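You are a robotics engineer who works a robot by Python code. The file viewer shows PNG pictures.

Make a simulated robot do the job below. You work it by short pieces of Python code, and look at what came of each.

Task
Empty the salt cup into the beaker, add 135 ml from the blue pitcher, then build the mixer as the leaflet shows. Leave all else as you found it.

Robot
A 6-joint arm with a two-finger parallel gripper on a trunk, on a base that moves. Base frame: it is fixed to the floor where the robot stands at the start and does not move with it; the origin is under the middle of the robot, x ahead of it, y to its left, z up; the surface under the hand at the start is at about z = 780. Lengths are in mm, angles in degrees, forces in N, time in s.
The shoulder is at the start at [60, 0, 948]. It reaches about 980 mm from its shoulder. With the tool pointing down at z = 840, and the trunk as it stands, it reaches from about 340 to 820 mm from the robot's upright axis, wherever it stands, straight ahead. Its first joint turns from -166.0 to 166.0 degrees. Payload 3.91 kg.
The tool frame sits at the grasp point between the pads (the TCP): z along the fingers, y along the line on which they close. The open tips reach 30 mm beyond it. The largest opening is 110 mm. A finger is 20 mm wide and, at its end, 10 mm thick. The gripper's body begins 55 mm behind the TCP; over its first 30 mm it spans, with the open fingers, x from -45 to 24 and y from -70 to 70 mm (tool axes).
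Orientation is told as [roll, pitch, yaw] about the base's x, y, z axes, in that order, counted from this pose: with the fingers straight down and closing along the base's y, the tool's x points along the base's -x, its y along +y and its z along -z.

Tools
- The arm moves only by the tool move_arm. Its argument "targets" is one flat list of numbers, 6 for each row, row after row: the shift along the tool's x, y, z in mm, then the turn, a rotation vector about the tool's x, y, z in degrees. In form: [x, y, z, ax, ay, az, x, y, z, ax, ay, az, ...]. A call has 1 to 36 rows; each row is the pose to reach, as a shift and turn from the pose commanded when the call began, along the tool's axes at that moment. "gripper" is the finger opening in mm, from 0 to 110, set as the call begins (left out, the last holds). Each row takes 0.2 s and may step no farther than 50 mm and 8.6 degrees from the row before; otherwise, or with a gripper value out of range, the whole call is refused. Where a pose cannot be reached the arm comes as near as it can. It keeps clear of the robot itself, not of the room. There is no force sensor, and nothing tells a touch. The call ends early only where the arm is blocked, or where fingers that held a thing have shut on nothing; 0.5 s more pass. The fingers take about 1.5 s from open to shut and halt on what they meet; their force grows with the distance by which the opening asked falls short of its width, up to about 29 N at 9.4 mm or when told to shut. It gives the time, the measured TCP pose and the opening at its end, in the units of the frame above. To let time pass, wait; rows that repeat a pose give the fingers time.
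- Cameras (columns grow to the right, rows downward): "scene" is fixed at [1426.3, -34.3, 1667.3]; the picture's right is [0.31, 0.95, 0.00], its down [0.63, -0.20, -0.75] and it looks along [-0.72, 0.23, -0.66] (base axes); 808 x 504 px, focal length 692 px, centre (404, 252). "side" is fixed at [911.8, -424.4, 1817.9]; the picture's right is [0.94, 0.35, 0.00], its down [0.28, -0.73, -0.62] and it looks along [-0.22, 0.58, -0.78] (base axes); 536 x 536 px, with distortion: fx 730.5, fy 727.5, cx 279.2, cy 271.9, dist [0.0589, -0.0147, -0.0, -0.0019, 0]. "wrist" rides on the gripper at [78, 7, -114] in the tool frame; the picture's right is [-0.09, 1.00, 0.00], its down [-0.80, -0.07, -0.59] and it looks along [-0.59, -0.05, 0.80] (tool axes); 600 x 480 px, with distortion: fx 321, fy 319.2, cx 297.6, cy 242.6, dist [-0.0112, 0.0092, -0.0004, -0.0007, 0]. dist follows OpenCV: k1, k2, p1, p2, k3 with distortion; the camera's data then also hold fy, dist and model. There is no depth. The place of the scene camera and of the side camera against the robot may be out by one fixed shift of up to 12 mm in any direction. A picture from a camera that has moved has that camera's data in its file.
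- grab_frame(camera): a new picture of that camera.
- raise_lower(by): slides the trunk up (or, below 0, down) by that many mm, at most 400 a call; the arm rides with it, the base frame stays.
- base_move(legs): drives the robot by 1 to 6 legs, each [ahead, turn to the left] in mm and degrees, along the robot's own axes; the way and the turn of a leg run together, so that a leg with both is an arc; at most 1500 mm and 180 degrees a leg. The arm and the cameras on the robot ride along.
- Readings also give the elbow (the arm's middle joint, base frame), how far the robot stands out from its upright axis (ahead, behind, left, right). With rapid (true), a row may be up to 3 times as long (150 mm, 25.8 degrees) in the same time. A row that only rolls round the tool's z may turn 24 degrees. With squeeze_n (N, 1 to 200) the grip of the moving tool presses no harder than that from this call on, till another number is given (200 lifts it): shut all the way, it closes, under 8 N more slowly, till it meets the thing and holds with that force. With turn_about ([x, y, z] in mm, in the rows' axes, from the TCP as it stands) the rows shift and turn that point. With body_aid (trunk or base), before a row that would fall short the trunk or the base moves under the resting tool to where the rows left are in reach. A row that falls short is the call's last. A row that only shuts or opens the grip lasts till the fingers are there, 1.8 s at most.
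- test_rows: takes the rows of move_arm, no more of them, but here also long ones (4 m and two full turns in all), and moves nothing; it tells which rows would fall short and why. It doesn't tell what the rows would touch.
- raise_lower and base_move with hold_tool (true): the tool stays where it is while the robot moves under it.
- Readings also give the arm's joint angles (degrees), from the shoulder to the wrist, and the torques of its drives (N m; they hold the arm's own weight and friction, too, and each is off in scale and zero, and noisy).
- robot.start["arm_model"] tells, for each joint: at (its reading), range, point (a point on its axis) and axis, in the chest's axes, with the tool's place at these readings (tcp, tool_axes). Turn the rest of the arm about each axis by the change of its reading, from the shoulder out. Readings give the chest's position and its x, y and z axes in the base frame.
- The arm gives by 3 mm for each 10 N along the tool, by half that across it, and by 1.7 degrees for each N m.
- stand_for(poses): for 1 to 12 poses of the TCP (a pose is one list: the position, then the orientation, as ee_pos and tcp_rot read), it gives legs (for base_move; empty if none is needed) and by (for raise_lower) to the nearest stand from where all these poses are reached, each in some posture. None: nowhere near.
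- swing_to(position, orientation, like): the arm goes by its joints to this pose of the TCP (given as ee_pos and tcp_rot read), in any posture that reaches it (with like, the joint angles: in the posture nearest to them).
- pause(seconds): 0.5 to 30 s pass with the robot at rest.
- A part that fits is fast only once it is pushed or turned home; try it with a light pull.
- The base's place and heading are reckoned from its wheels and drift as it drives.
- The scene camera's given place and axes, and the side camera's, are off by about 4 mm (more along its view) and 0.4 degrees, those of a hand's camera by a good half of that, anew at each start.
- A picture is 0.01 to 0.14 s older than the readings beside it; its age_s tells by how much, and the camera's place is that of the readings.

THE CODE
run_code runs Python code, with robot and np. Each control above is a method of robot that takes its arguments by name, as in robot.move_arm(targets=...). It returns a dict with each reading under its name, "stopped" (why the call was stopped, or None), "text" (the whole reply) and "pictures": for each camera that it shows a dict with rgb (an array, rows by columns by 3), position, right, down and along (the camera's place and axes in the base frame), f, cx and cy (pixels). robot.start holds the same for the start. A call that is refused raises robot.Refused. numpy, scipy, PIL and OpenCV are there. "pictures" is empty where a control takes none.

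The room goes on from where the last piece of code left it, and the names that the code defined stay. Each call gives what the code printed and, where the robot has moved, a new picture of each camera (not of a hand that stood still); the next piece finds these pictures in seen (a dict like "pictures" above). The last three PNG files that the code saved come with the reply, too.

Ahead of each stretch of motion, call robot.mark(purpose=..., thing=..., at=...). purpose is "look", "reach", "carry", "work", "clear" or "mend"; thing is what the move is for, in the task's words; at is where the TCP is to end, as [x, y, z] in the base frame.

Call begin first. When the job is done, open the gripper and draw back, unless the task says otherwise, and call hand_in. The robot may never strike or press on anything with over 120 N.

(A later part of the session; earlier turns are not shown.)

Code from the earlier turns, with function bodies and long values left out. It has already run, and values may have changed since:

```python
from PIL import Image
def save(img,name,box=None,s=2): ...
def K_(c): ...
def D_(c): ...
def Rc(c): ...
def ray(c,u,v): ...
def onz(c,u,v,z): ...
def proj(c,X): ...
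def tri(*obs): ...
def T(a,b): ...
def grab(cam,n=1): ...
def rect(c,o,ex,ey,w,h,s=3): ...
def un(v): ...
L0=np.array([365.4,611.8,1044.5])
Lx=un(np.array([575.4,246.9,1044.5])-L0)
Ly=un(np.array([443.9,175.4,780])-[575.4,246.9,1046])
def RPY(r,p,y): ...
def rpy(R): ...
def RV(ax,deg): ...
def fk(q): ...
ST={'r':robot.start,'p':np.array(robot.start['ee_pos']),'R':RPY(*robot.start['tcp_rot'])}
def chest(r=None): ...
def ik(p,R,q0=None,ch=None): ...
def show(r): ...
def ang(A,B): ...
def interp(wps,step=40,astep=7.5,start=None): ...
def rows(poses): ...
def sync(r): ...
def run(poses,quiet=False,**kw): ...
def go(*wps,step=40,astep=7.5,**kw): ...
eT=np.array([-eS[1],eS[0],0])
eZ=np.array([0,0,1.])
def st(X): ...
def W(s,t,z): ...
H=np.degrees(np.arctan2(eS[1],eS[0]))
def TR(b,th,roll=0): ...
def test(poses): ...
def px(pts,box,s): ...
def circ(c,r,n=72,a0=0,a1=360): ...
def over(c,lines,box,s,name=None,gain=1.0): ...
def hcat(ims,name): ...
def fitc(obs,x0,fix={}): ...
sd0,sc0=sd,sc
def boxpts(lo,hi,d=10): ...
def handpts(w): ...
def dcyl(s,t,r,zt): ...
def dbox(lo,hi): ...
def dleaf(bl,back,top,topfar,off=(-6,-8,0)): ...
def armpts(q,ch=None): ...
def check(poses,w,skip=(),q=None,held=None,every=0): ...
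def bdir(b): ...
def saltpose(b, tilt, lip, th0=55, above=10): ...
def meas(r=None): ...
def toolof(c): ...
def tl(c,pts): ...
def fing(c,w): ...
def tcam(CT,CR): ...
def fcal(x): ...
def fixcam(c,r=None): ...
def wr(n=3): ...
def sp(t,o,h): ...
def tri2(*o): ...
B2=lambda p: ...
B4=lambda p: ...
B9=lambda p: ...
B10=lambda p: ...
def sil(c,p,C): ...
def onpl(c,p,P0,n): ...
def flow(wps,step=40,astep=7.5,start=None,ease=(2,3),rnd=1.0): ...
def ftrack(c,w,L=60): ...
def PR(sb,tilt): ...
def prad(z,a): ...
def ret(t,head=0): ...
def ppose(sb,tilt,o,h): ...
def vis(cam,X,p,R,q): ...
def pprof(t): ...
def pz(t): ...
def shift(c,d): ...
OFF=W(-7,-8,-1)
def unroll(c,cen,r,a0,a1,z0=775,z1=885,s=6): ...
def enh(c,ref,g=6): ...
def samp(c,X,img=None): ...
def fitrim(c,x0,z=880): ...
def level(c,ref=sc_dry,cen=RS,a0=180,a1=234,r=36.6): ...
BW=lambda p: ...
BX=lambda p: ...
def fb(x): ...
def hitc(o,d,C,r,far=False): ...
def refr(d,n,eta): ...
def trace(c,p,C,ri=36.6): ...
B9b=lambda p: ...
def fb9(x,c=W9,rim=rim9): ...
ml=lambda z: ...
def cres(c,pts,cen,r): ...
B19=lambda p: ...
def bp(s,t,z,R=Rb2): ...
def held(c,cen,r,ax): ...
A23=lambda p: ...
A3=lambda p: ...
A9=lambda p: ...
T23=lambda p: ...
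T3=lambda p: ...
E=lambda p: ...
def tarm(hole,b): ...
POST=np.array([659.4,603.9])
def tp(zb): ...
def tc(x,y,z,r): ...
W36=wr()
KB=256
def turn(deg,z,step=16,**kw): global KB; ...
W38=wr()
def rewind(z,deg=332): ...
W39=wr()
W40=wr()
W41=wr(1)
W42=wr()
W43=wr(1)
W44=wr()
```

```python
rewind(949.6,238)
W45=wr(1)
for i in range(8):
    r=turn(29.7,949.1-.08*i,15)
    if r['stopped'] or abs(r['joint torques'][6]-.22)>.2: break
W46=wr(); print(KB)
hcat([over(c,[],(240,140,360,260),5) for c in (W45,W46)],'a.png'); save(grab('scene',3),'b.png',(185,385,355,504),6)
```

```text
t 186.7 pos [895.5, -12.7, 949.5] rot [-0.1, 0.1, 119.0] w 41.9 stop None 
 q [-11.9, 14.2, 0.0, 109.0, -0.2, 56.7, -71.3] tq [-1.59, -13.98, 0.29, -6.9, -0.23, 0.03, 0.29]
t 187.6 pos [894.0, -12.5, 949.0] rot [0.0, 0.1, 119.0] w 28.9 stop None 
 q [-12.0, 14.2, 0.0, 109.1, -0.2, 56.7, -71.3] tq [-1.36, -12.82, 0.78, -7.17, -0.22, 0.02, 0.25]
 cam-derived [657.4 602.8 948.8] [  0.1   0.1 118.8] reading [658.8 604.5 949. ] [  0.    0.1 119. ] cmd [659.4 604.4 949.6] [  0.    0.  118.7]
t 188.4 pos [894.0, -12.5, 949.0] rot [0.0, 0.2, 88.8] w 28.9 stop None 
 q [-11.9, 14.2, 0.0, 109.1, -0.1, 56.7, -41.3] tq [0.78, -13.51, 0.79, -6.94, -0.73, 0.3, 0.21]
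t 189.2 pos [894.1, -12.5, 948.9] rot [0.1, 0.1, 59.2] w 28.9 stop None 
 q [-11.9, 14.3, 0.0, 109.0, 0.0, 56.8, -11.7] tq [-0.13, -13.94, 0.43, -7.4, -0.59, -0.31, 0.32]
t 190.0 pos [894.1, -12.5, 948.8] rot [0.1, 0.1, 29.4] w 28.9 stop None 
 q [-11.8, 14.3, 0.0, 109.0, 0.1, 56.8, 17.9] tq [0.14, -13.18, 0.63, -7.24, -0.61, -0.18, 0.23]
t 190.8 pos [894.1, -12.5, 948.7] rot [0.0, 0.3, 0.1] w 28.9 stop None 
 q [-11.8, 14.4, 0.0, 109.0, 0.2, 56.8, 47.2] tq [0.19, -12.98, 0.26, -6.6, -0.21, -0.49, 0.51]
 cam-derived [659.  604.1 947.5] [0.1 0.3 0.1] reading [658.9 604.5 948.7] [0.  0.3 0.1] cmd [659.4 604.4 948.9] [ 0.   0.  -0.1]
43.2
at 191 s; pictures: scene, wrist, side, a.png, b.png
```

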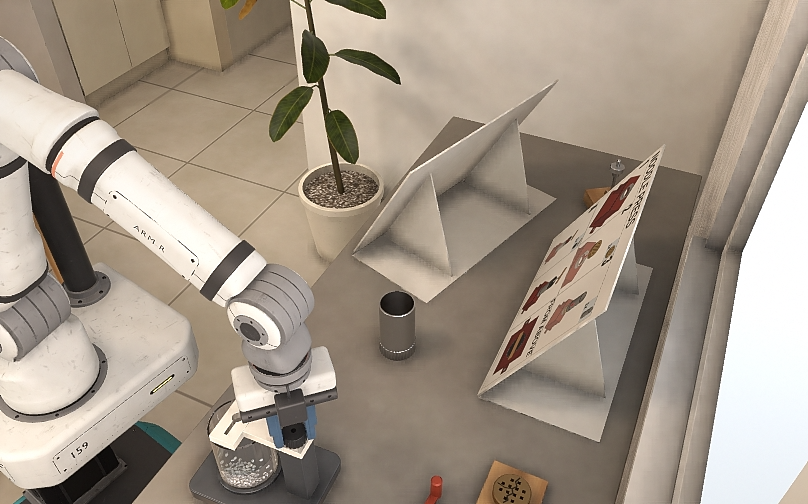

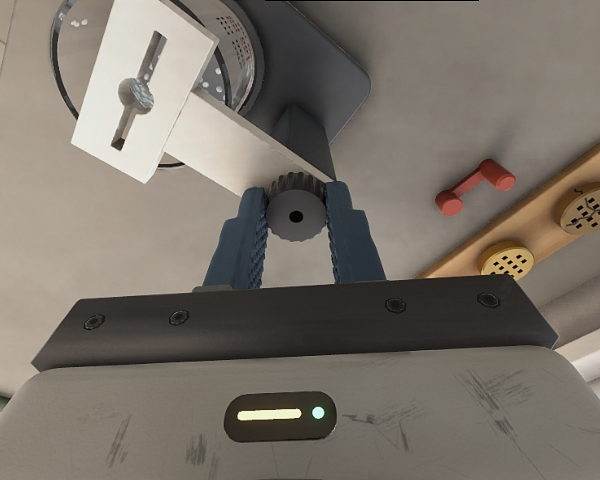

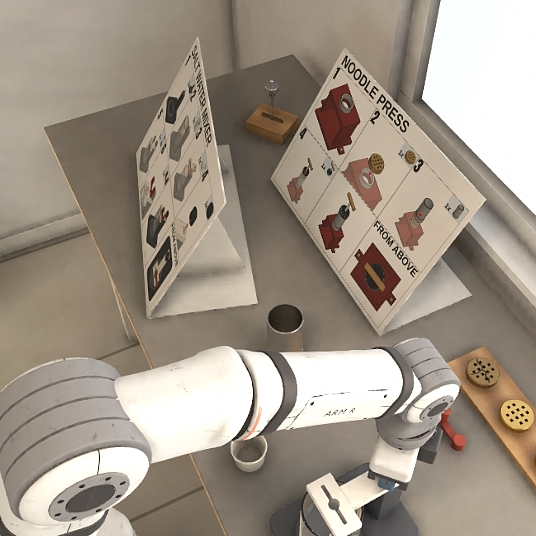

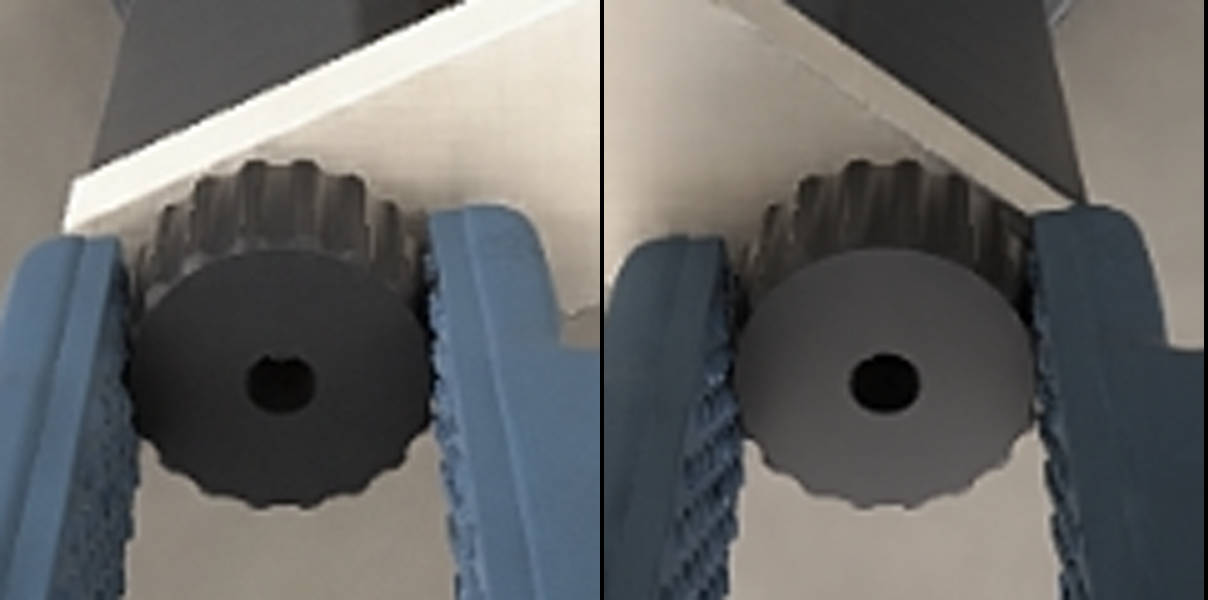

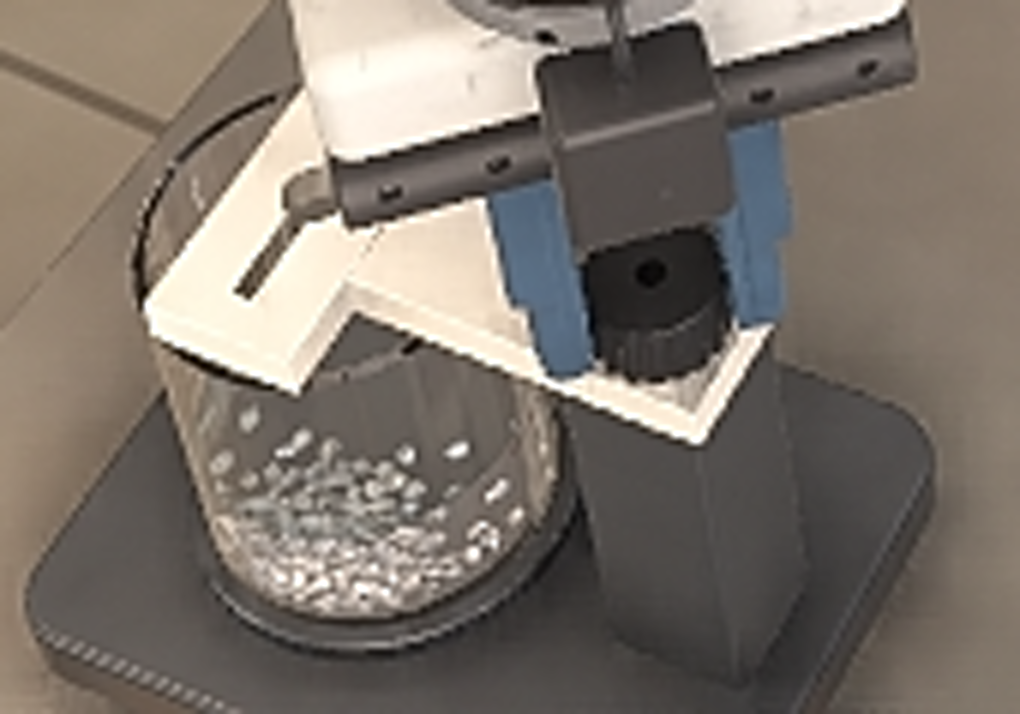

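```python
r=turn(10,948.6,5)
W47=wr()
hcat([over(c,[],(40,0,400,260),2.5) for c in (W46,W47)],'a.png'); save(grab('scene',3),'b.png',(185,385,355,504),6)
```

```text
t 191.6 pos [895.9, -13.6, 949.3] rot [-0.1, 0.2, -9.9] w 29.0 stop None 
 q [-11.7, 14.4, 0.0, 109.0, 0.2, 56.8, 57.1] tq [-2.25, -13.06, 0.75, -5.62, 0.13, -0.14, 0.46]
 cam-derived [660.2 604.8 948. ] [ 0.   0.2 -9.9] reading [660.9 605.  949.3] [-0.1  0.2 -9.9] cmd [659.4 604.4 948.6] [  0.    0.  -10.1]
at 192 s; pictures: scene, wrist, side, a.png, b.png
```

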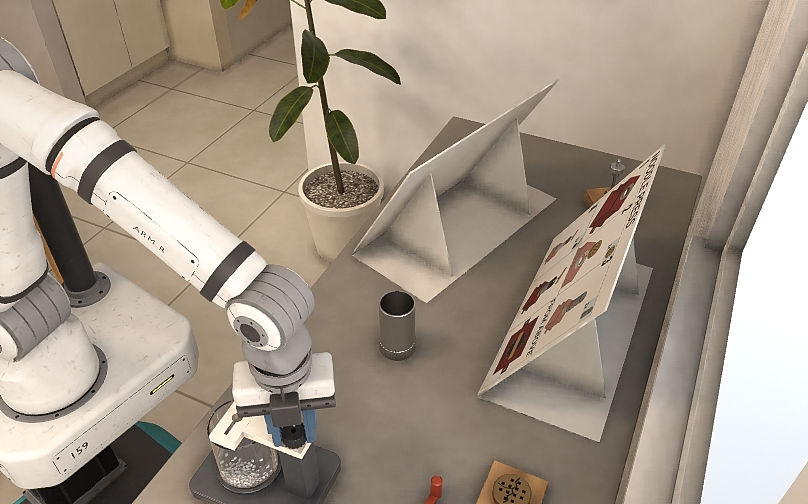

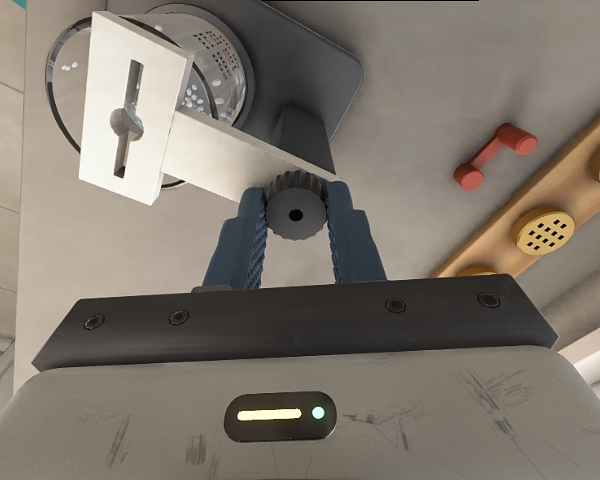

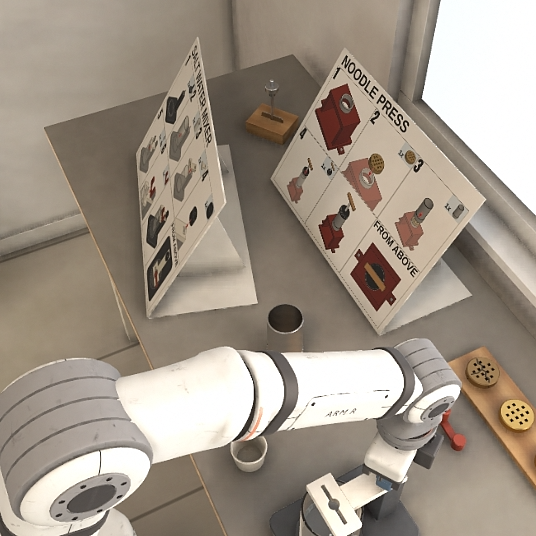

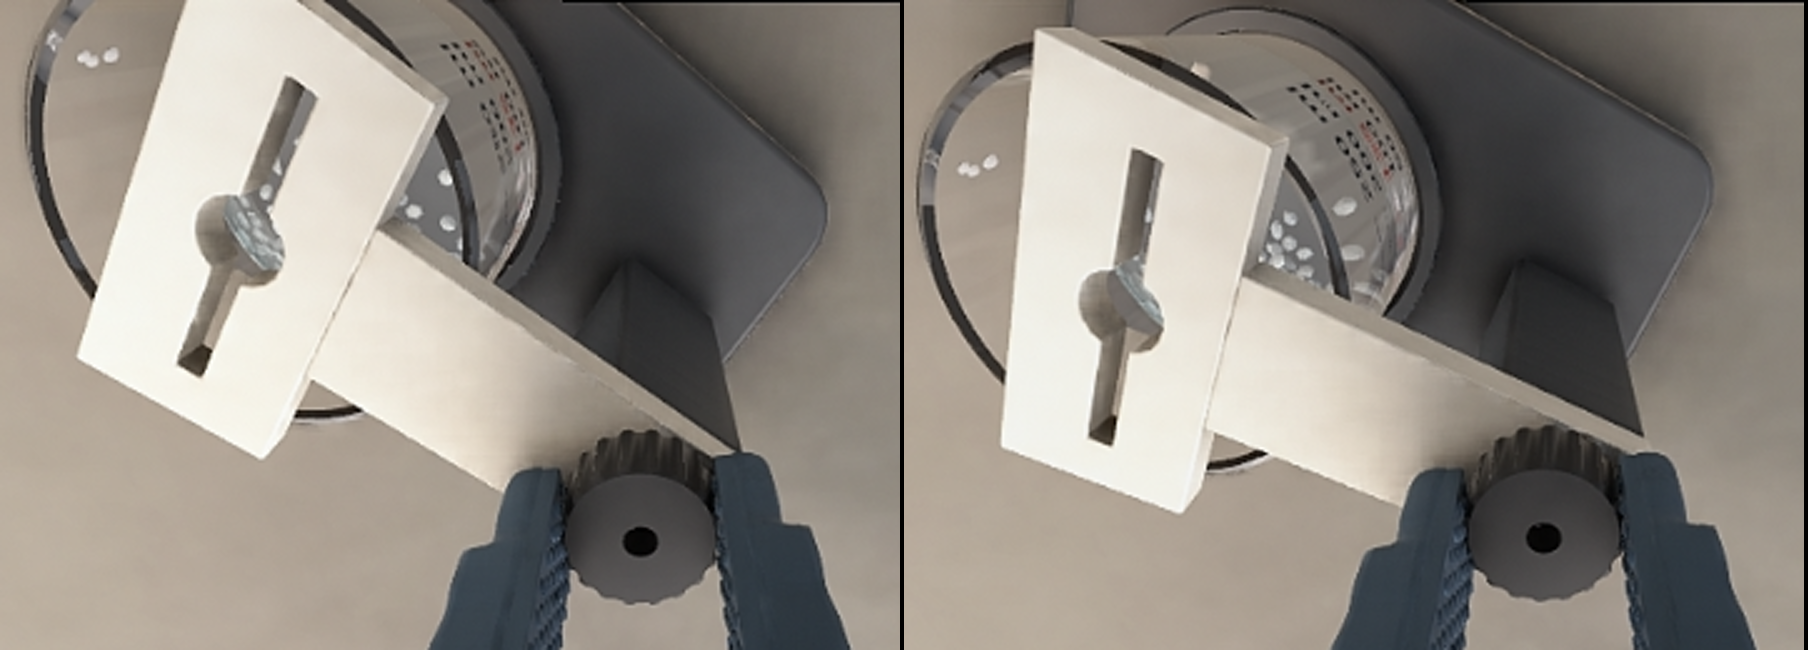

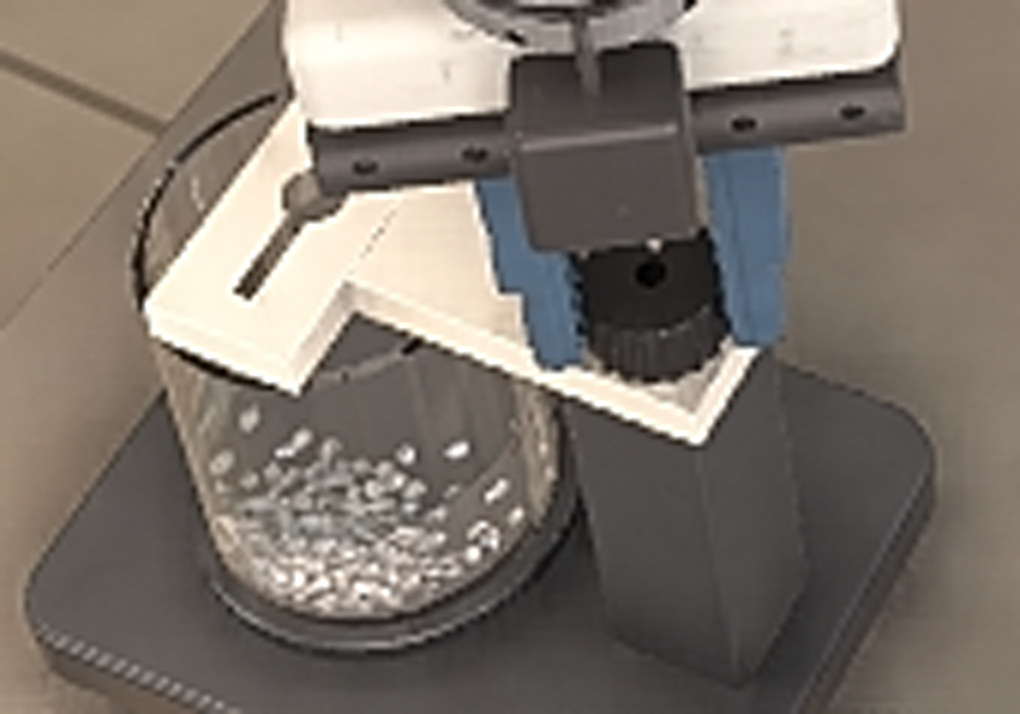

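```python
r=turn(20,948.4,5,squeeze_n=200,gripper=0)
W48=wr(); s1=grab('scene',3)
p1=ST['p'].copy(); r=go((p1+eZ*3,None,3)); W49=wr(); s2=grab('scene',3)
hcat([over(c,[],(240,140,360,260),5) for c in (W47,W48,W49)],'a.png'); hcat([over(c,[],(185,385,355,504),5) for c in (s1,s2)],'b.png')
```

```text
t 192.7 pos [894.9, -12.9, 949.0] rot [0.0, 0.2, -30.1] w 27.3 stop None 
 q [-11.9, 14.3, 0.0, 109.2, 0.1, 56.6, 77.6] tq [-1.67, -13.14, 0.78, -6.83, -0.02, -0.02, 0.28]
 cam-derived [658.2 602.5 947.6] [  0.1   0.1 -30.2] reading [659.7 604.8 949. ] [  0.    0.2 -30.1] cmd [659.4 604.4 948.4] [  0.    0.  -30.1]
t 193.2 pos [895.0, -12.9, 949.0] rot [0.0, 0.1, -30.3] w 27.2 stop None 
 q [-11.9, 14.1, 0.0, 109.3, 0.2, 56.6, 77.6] tq [-0.63, -17.24, 0.52, -8.34, -0.39, 0.41, 0.11]
 cam-derived [658.3 602.5 947.6] [  0.1   0.2 -30.3] reading [659.8 604.9 949. ] [ -0.    0.1 -30.3] cmd [659.4 604.4 951.4] [  0.    0.  -30.1]
at 193 s; pictures: scene, wrist, side, a.png, b.png
```

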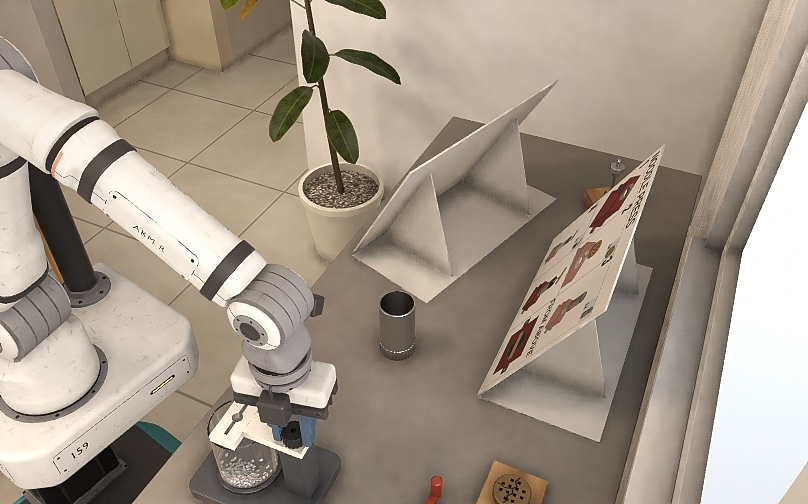

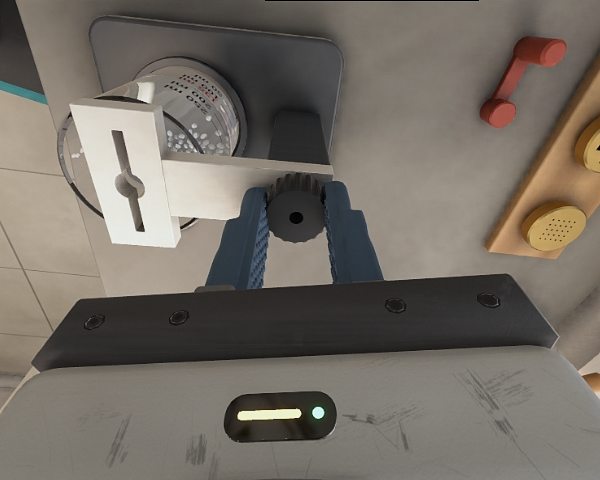

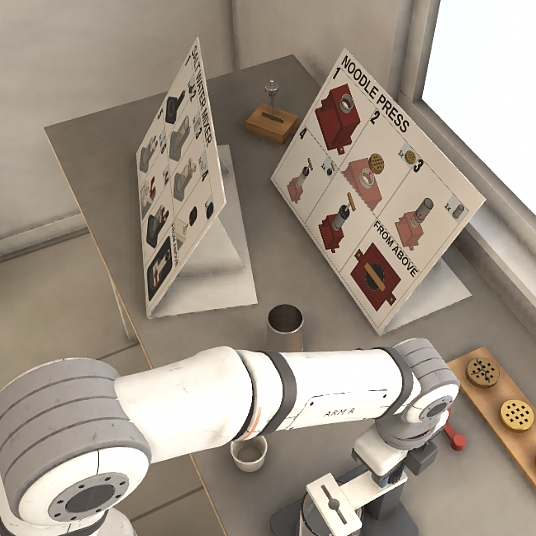

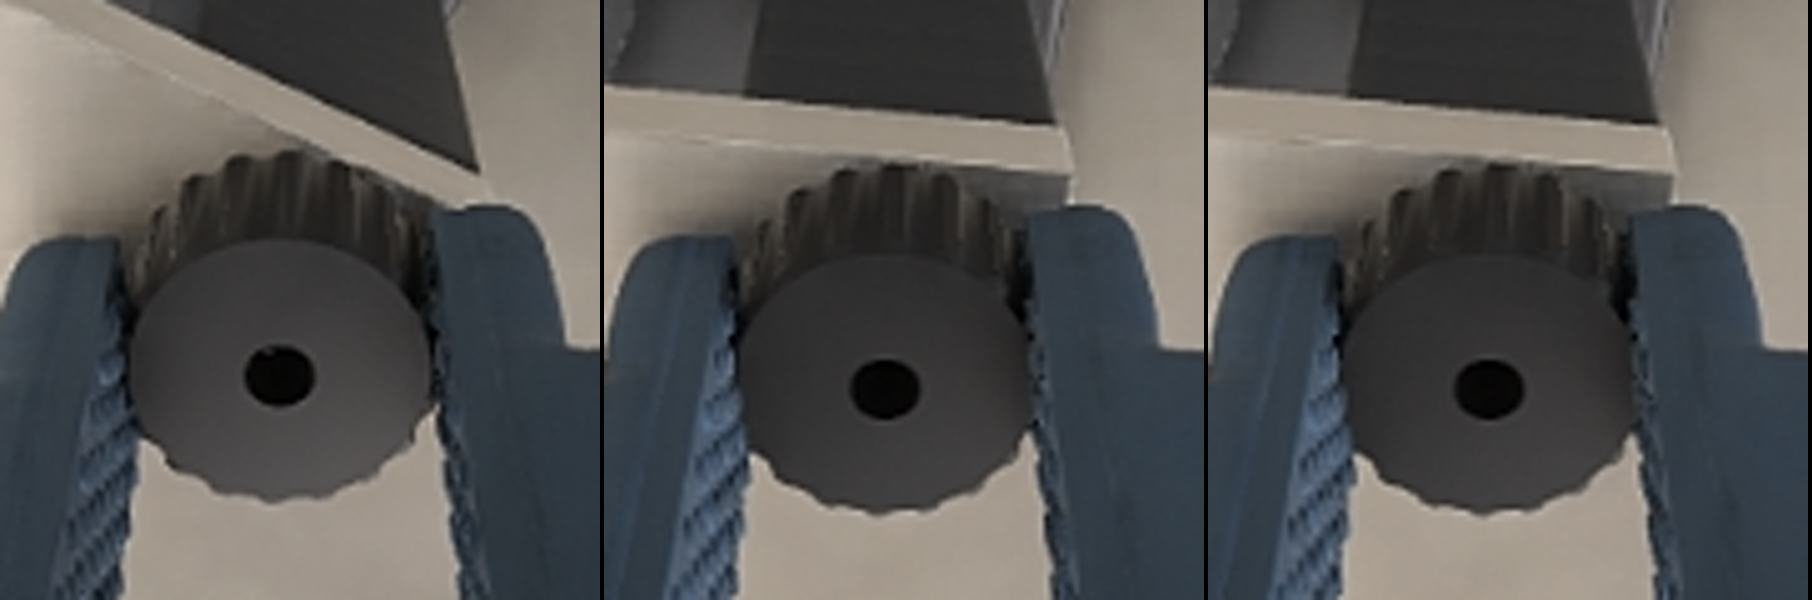

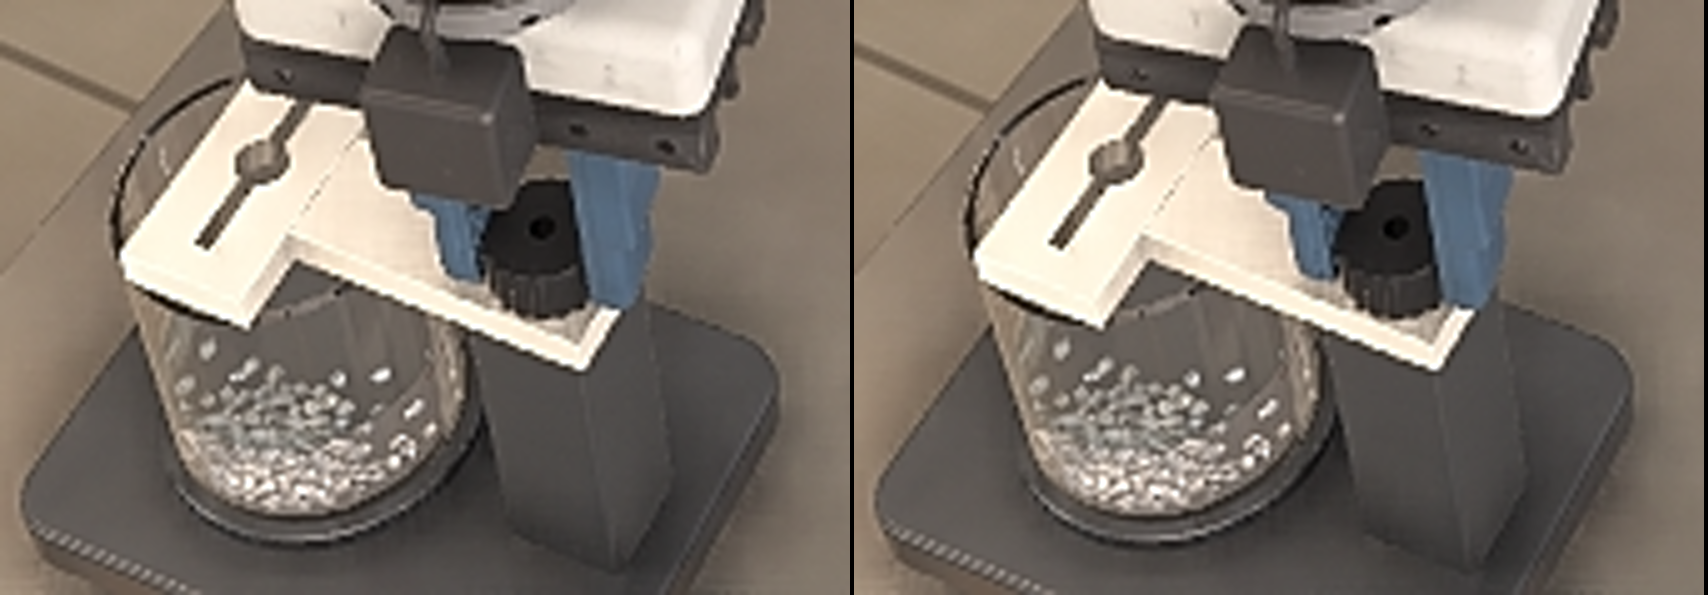

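```python
r=turn(10,948.4,3.4)
W50=wr(); s2=grab('scene',3)
hcat([over(c,[],(240,140,360,260),6,gain=1.4) for c in (W49,W50)],'a.png'); hcat([over(c,[],(185,385,355,504),5) for c in (s1,s2)],'b.png')
```

```text
t 194.5 pos [895.3, -13.0, 949.0] rot [-0.1, 0.3, -39.7] w 27.0 stop None 
 q [-11.8, 14.3, 0.0, 109.1, 0.3, 56.6, 86.8] tq [-0.01, -13.97, 0.66, -7.73, -0.5, -0.91, 0.6]
 cam-derived [659.1 602.3 946.7] [ -0.    0.2 -39.7] reading [660.1 605.  949. ] [ -0.1   0.3 -39.7] cmd [659.4 604.4 948.4] [  0.    0.  -40.1]
at 195 s; pictures: scene, wrist, side, a.png, b.png
```

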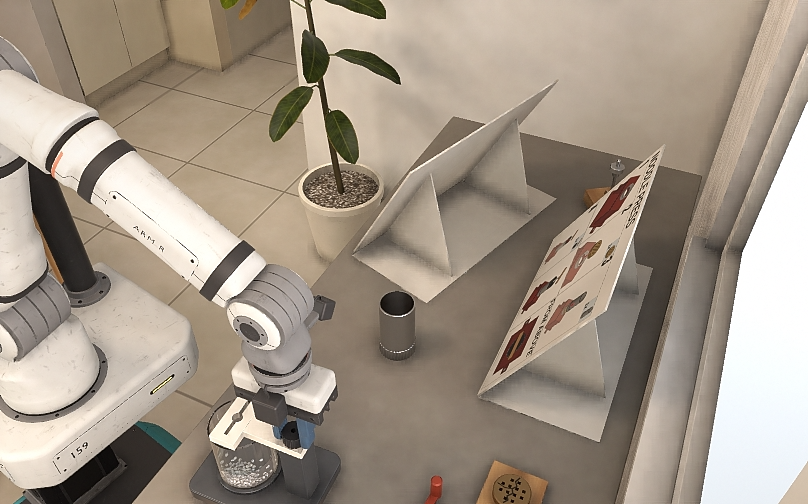

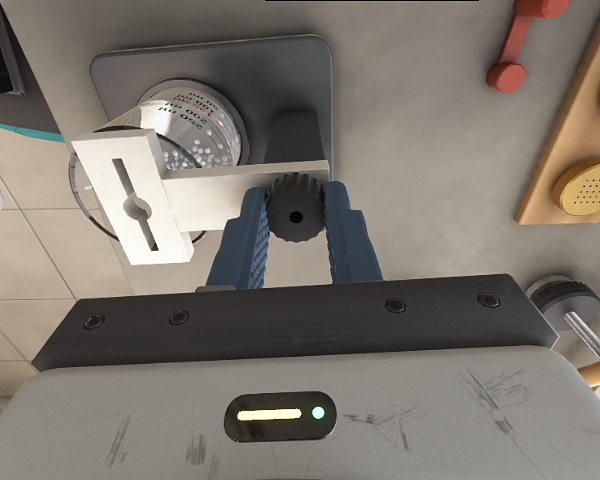

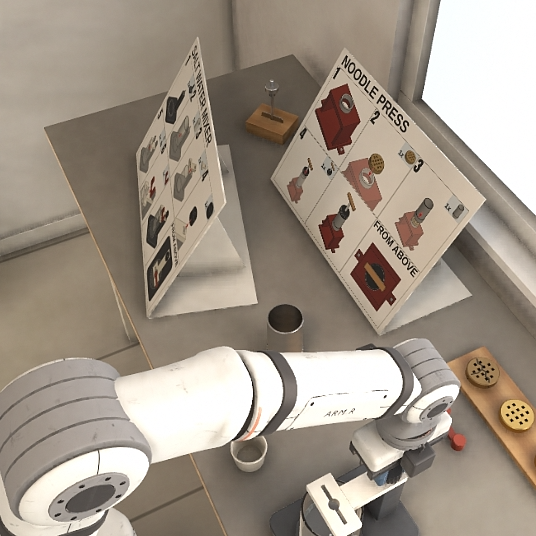

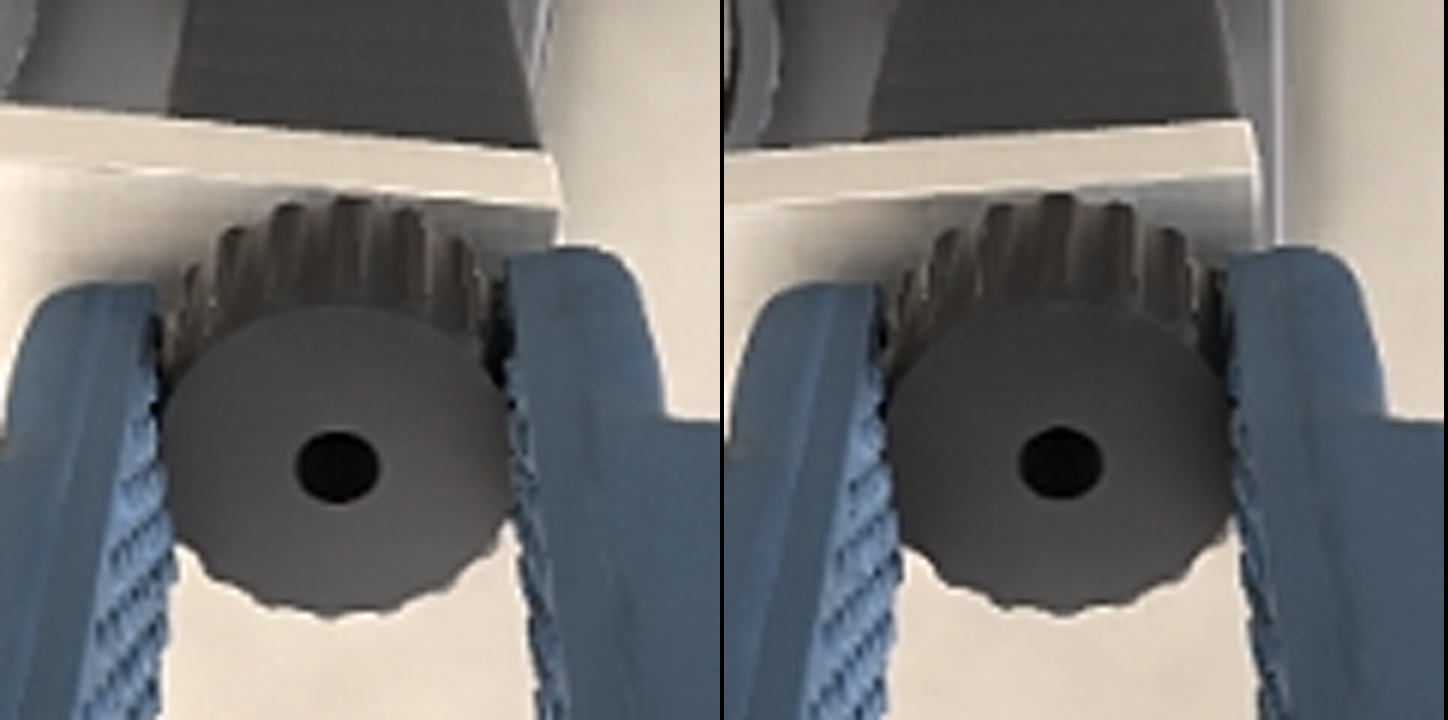

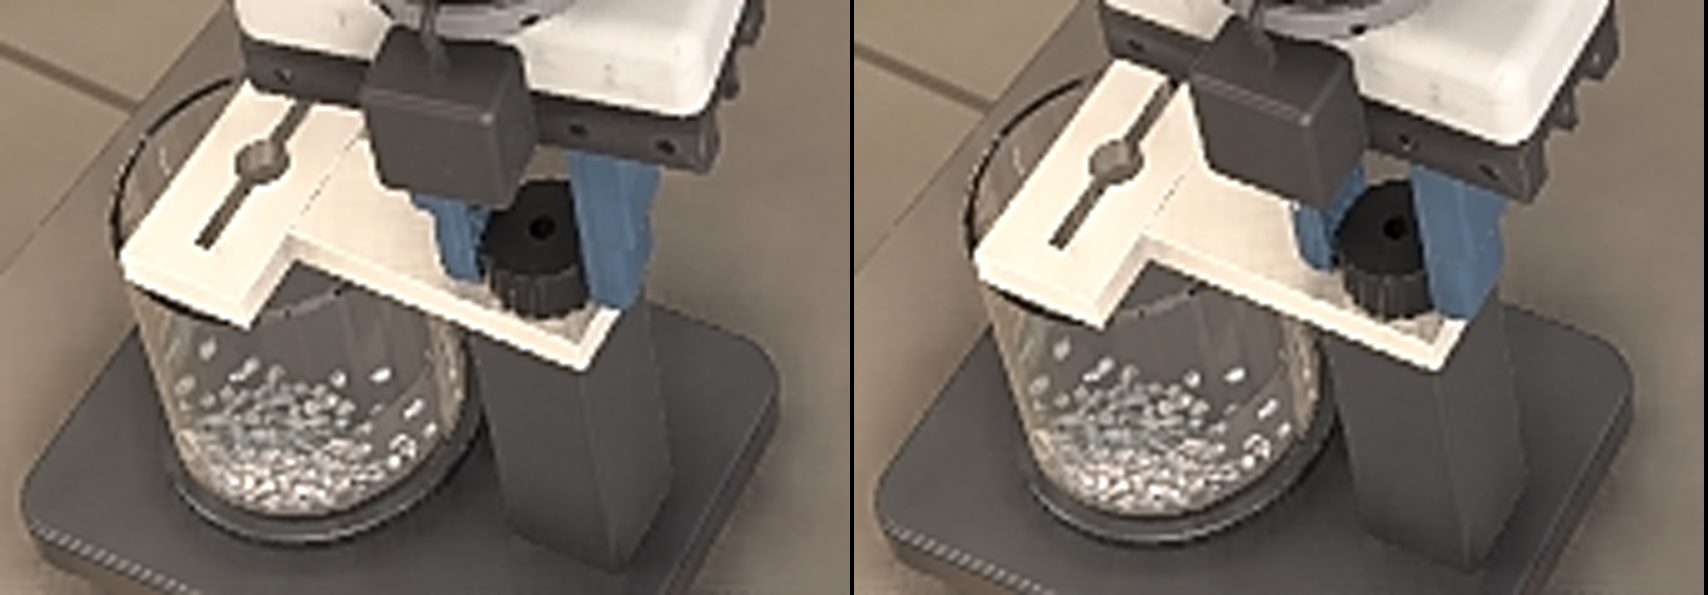

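```python
r=turn(10,948.4,3.4)
W51=wr(); s2=grab('scene',3)
hcat([over(c,[],(240,140,360,260),6,gain=1.4) for c in (W50,W51)],'a.png'); hcat([over(c,[],(185,385,355,504),5) for c in (s1,s2)],'b.png')
```

```text
t 195.4 pos [895.4, -13.1, 949.0] rot [0.0, 0.1, -48.7] w 27.0 stop None 
 q [-11.7, 14.3, 0.0, 109.1, 0.3, 56.6, 95.9] tq [0.37, -13.65, 0.53, -8.67, -0.23, -0.24, 0.98]
 cam-derived [659.3 603.1 947.2] [  0.    0.3 -48.8] reading [660.2 605.  949. ] [  0.    0.1 -48.7] cmd [659.4 604.4 948.4] [  0.    0.  -50.1]
at 195 s; pictures: scene, wrist, side, a.png, b.png
```

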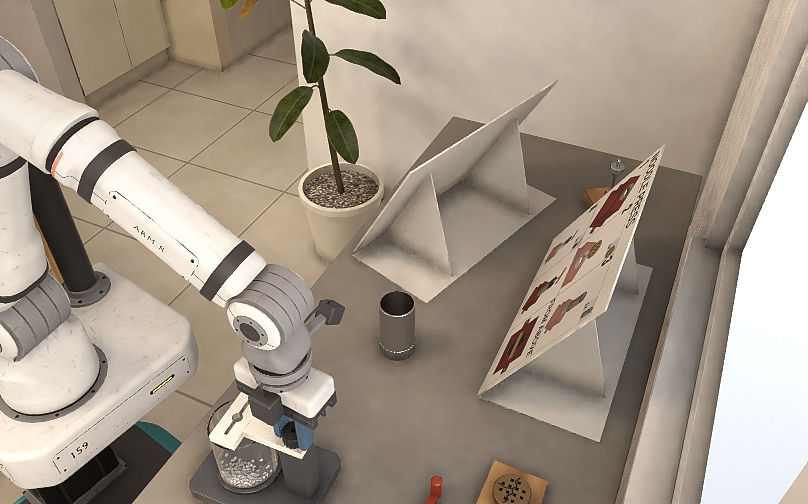

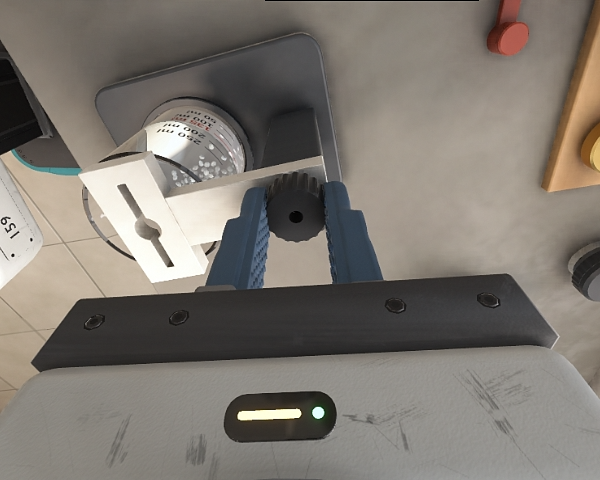

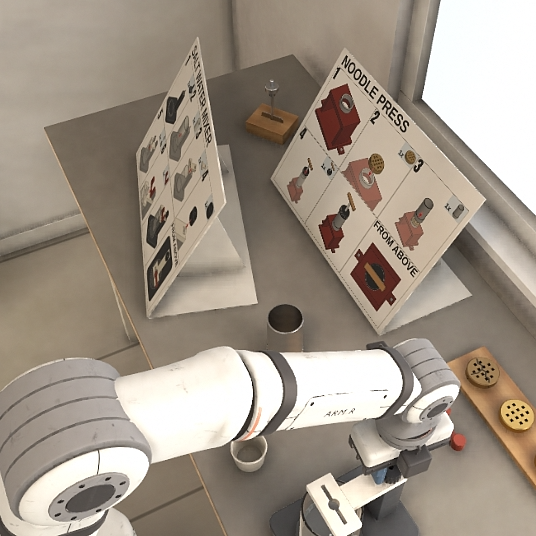

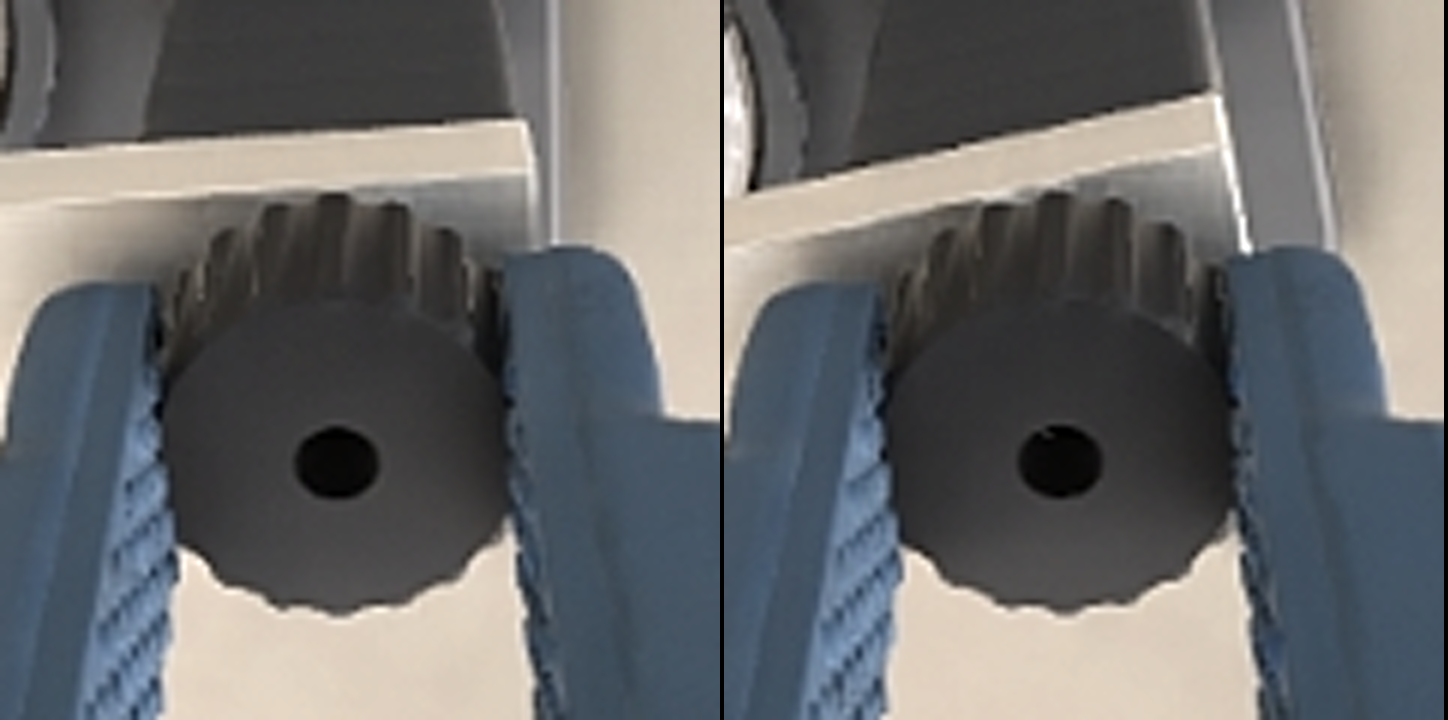

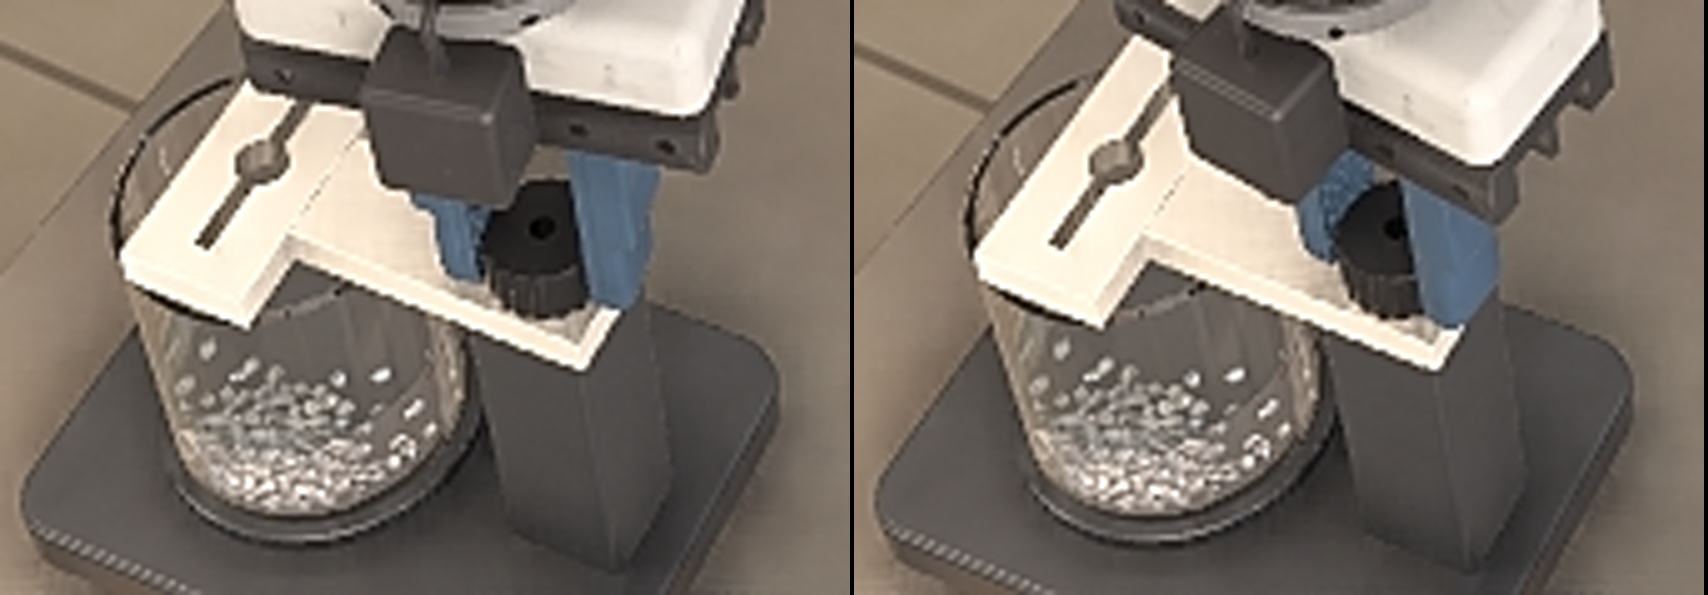

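```python
robot.mark(purpose='clear',thing='mixer knob',at=list(W(660,440,1000)))
r=run([(ST['p'],ST['R'])],gripper=56)
ps=flow([(ST['p']+eZ*32,TR(KB+4,0),16),(W(660,440,1000),TR(100,0),35)],astep=8.4,ease=(1,2)); check(ps,56)
r=run(ps); W52=wr()
sl=[onz(sd0,*px(p,(230,60),10),808) for p in [(318,540),(530,615),(160,618),(528,752),(686,567),(325,432)]]; print(st(sl))
over(W52,tarm(W(*POST,915),93.1),(150,100,450,300),4,'a.png');
robot.mark(purpose='reach',thing='mixer paddle',at=list(W(-157,832,905)))
r=robot.raise_lower(by=220); show(r); print(r['trunk travel left (down, up)']); sync(r)
r=robot.base_move(legs=[[0,96]],hold_tool=True); print(r['text']); sync(r); print(st(r['ee_pos']),st(r['chest position']),r['robot x, y, heading'][2]-H)
```

```text
t 196.2 pos [894.4, -12.4, 948.3] rot [-0.1, 0.2, -50.3] w 56.0 stop None 
 q [-11.8, 14.3, 0.0, 109.1, 0.3, 56.6, 97.5] tq [-2.66, -13.94, 0.15, -6.89, -0.25, 0.08, 0.24]
n 17 ikerr 0.0 qmin [-12.3 -11.5   0.  107.4   0.   57.5  -8.8] qmax [-11.9  13.9   0.  129.8   0.   61.7  96.9] maxstep [0.  2.  0.  2.  0.  2.1 7.9]
{('post', 'fing'): (12.8, 0), ('beaker', 'fing'): (24.3, 0), ('stud', 'fing'): (23.7, 0), ('T', 'fing'): (27.0, 0), ('T2', 'fing'): (8.6, 0)}
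t 200.0 pos [782.4, -133.2, 999.1] rot [-0.2, 0.0, 56.5] w 56.0 stop None 
 q [-12.2, -11.5, 0.0, 130.0, -0.2, 61.5, -8.7] tq [-1.32, -4.15, 0.81, -7.14, -0.24, 0.14, 0.23]
 cam-derived [659.6 439.9 999. ] [-0.1  0.1 56.6] reading [660.5 440.1 999.1] [-0.2  0.  56.5] cmd [ 660.  440. 1000.] [ 0.   0.  56.7]
[[-172.   826.   808. ]
 [-130.3  855.8  808. ]
 [-163.6  785.3  808. ]
 [ -91.6  836.2  808. ]
 [-129.7  892.4  808. ]
 [-203.8  842.7  808. ]]
t 203.2 pos [782.2, -133.0, 1216.8] rot [-0.2, 0.1, 56.5] w 56.0 stop None 
 q [-12.3, -11.4, 0.0, 130.0, -0.2, 61.5, -8.6] tq [-1.62, -5.25, 0.51, -8.08, -0.26, 0.14, 0.2]
[-593.0, 17.0]
time_s: 217.2
ee_pos: [773.7, -125.4, 1219.5]
tcp_rot: [0.2, -0.1, 58.6]
width: 56.0
joint angles: [95.1, -2.0, 0.0, 120.7, 0.3, 61.2, -20.7]
joint torques: [-1.3, -8.07, 0.25, -7.52, -0.15, 0.19, 0.33]
elbow: [505.6, -335.1, 1568.4]
trunk travel left (down, up): [-592.0, 18.0]
robot x, y, heading: [525.7, -399.3, 133.4]
stands out: [260.0, 260.0, 263.0, 413.0]
chest position: [527.2, -395.4, 1166.0]
chest axes: [[-0.6839, 0.7296, 0.0], [-0.7296, -0.6839, 0.0001], [0.0001, 0.0001, 1.0]]
[ 648.8  439.8 1219.5] [ 654.8   74.2 1166. ] 176.73795611123853
at 217 s; pictures: scene, wrist, side, a.png
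```

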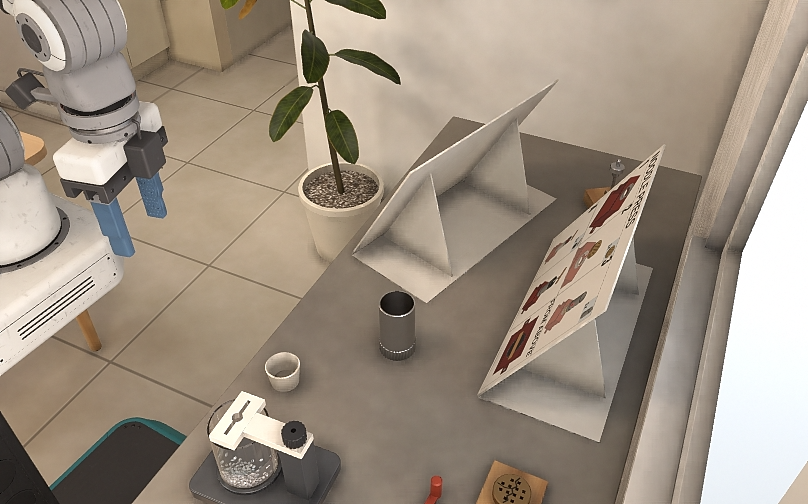

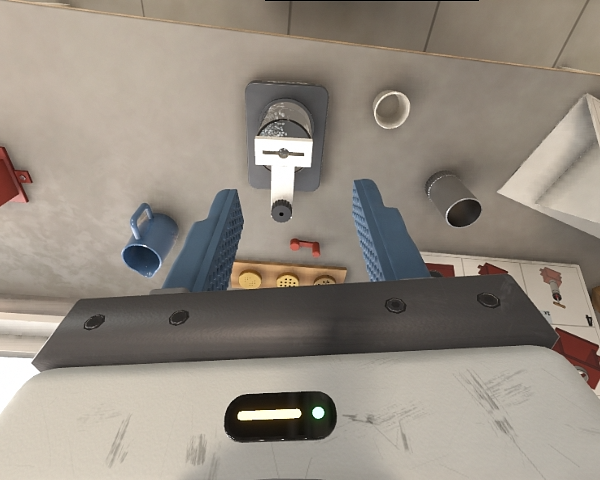

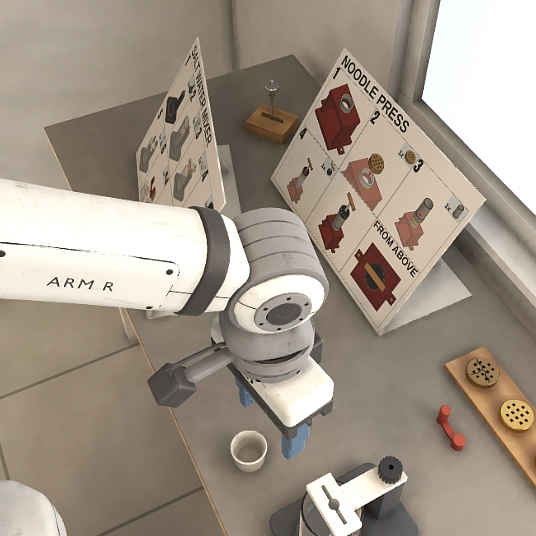

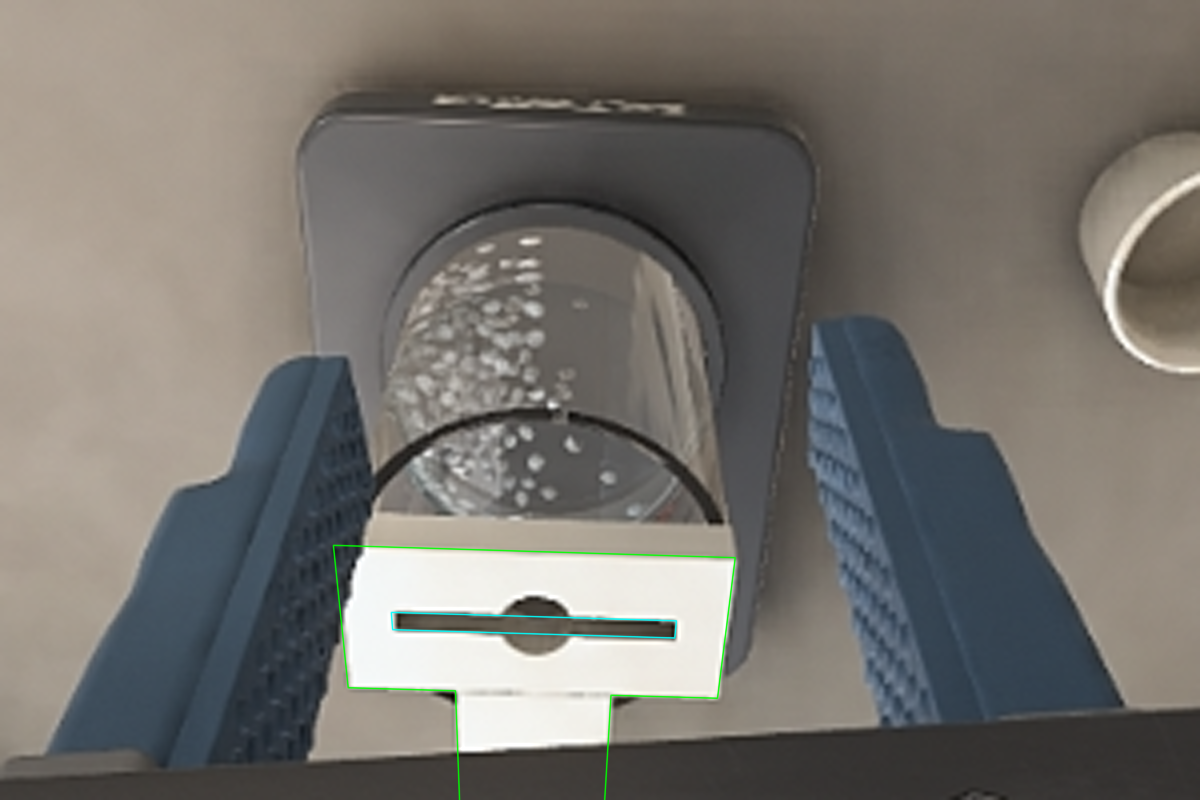

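```python
W53=wr(1)
a,b_=st(onz(W53,10,2,780)),st(onz(W53,595,73,780)); eh=np.degrees(np.arctan2(*(a-b_)[[1,0]])); print(a,b_,eh,'knob',st(onz(W53,282,213,932)))
if abs(eh)<3:
    r=robot.base_move(legs=[[620,-4]]); print(r['text']); sync(r); print(st(r['ee_pos']),st(r['chest position']),r['robot x, y, heading'][2]-H)
    W54=wr()
    Image.fromarray(rect(W54,L0+OFF-Lx*10-Ly*10,Lx,Ly,442,325)).save('a.png')
```

```text
cam-derived [ 648.2  438.6 1218.3] [ 0.3 -0.1 58.6] reading [ 648.8  439.8 1219.5] [ 0.2 -0.1 58.6] cmd [ 648.8  439.8 1219.5] [ 0.2 -0.1 58.6]
[1046.   404.8  780. ] [189.3 384.2 780. ] 1.3764268916873441 knob [648.7 602.9 932. ]
time_s: 221.2
ee_pos: [389.5, 320.2, 1217.7]
tcp_rot: [0.0, -0.1, 53.8]
width: 56.0
joint angles: [95.1, -2.0, 0.0, 120.7, 0.3, 61.2, -20.7]
joint torques: [-1.49, -7.93, 0.66, -7.32, -0.26, -0.03, 0.27]
elbow: [102.5, 130.0, 1567.1]
trunk travel left (down, up): [-592.0, 18.0]
robot x, y, heading: [121.2, 66.3, 128.2]
stands out: [260.0, 260.0, 263.0, 413.0]
chest position: [119.3, 70.8, 1166.7]
chest axes: [[-0.6187, 0.7856, -0.0009], [-0.7856, -0.6187, 0.0], [-0.0005, 0.0007, 1.0]]
[  63.5  500.2 1217.7] [  38.2  133.4 1166.7] 171.5379561112385
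 cam-derived [  63.5  498.5 1216.7] [ 0.2 -0.  53.7] reading [  63.5  500.2 1217.7] [ 0.  -0.1 53.8] cmd [  63.5  500.2 1217.7] [ 0.  -0.1 53.8]
at 221 s; pictures: scene, wrist, side, a.png
```

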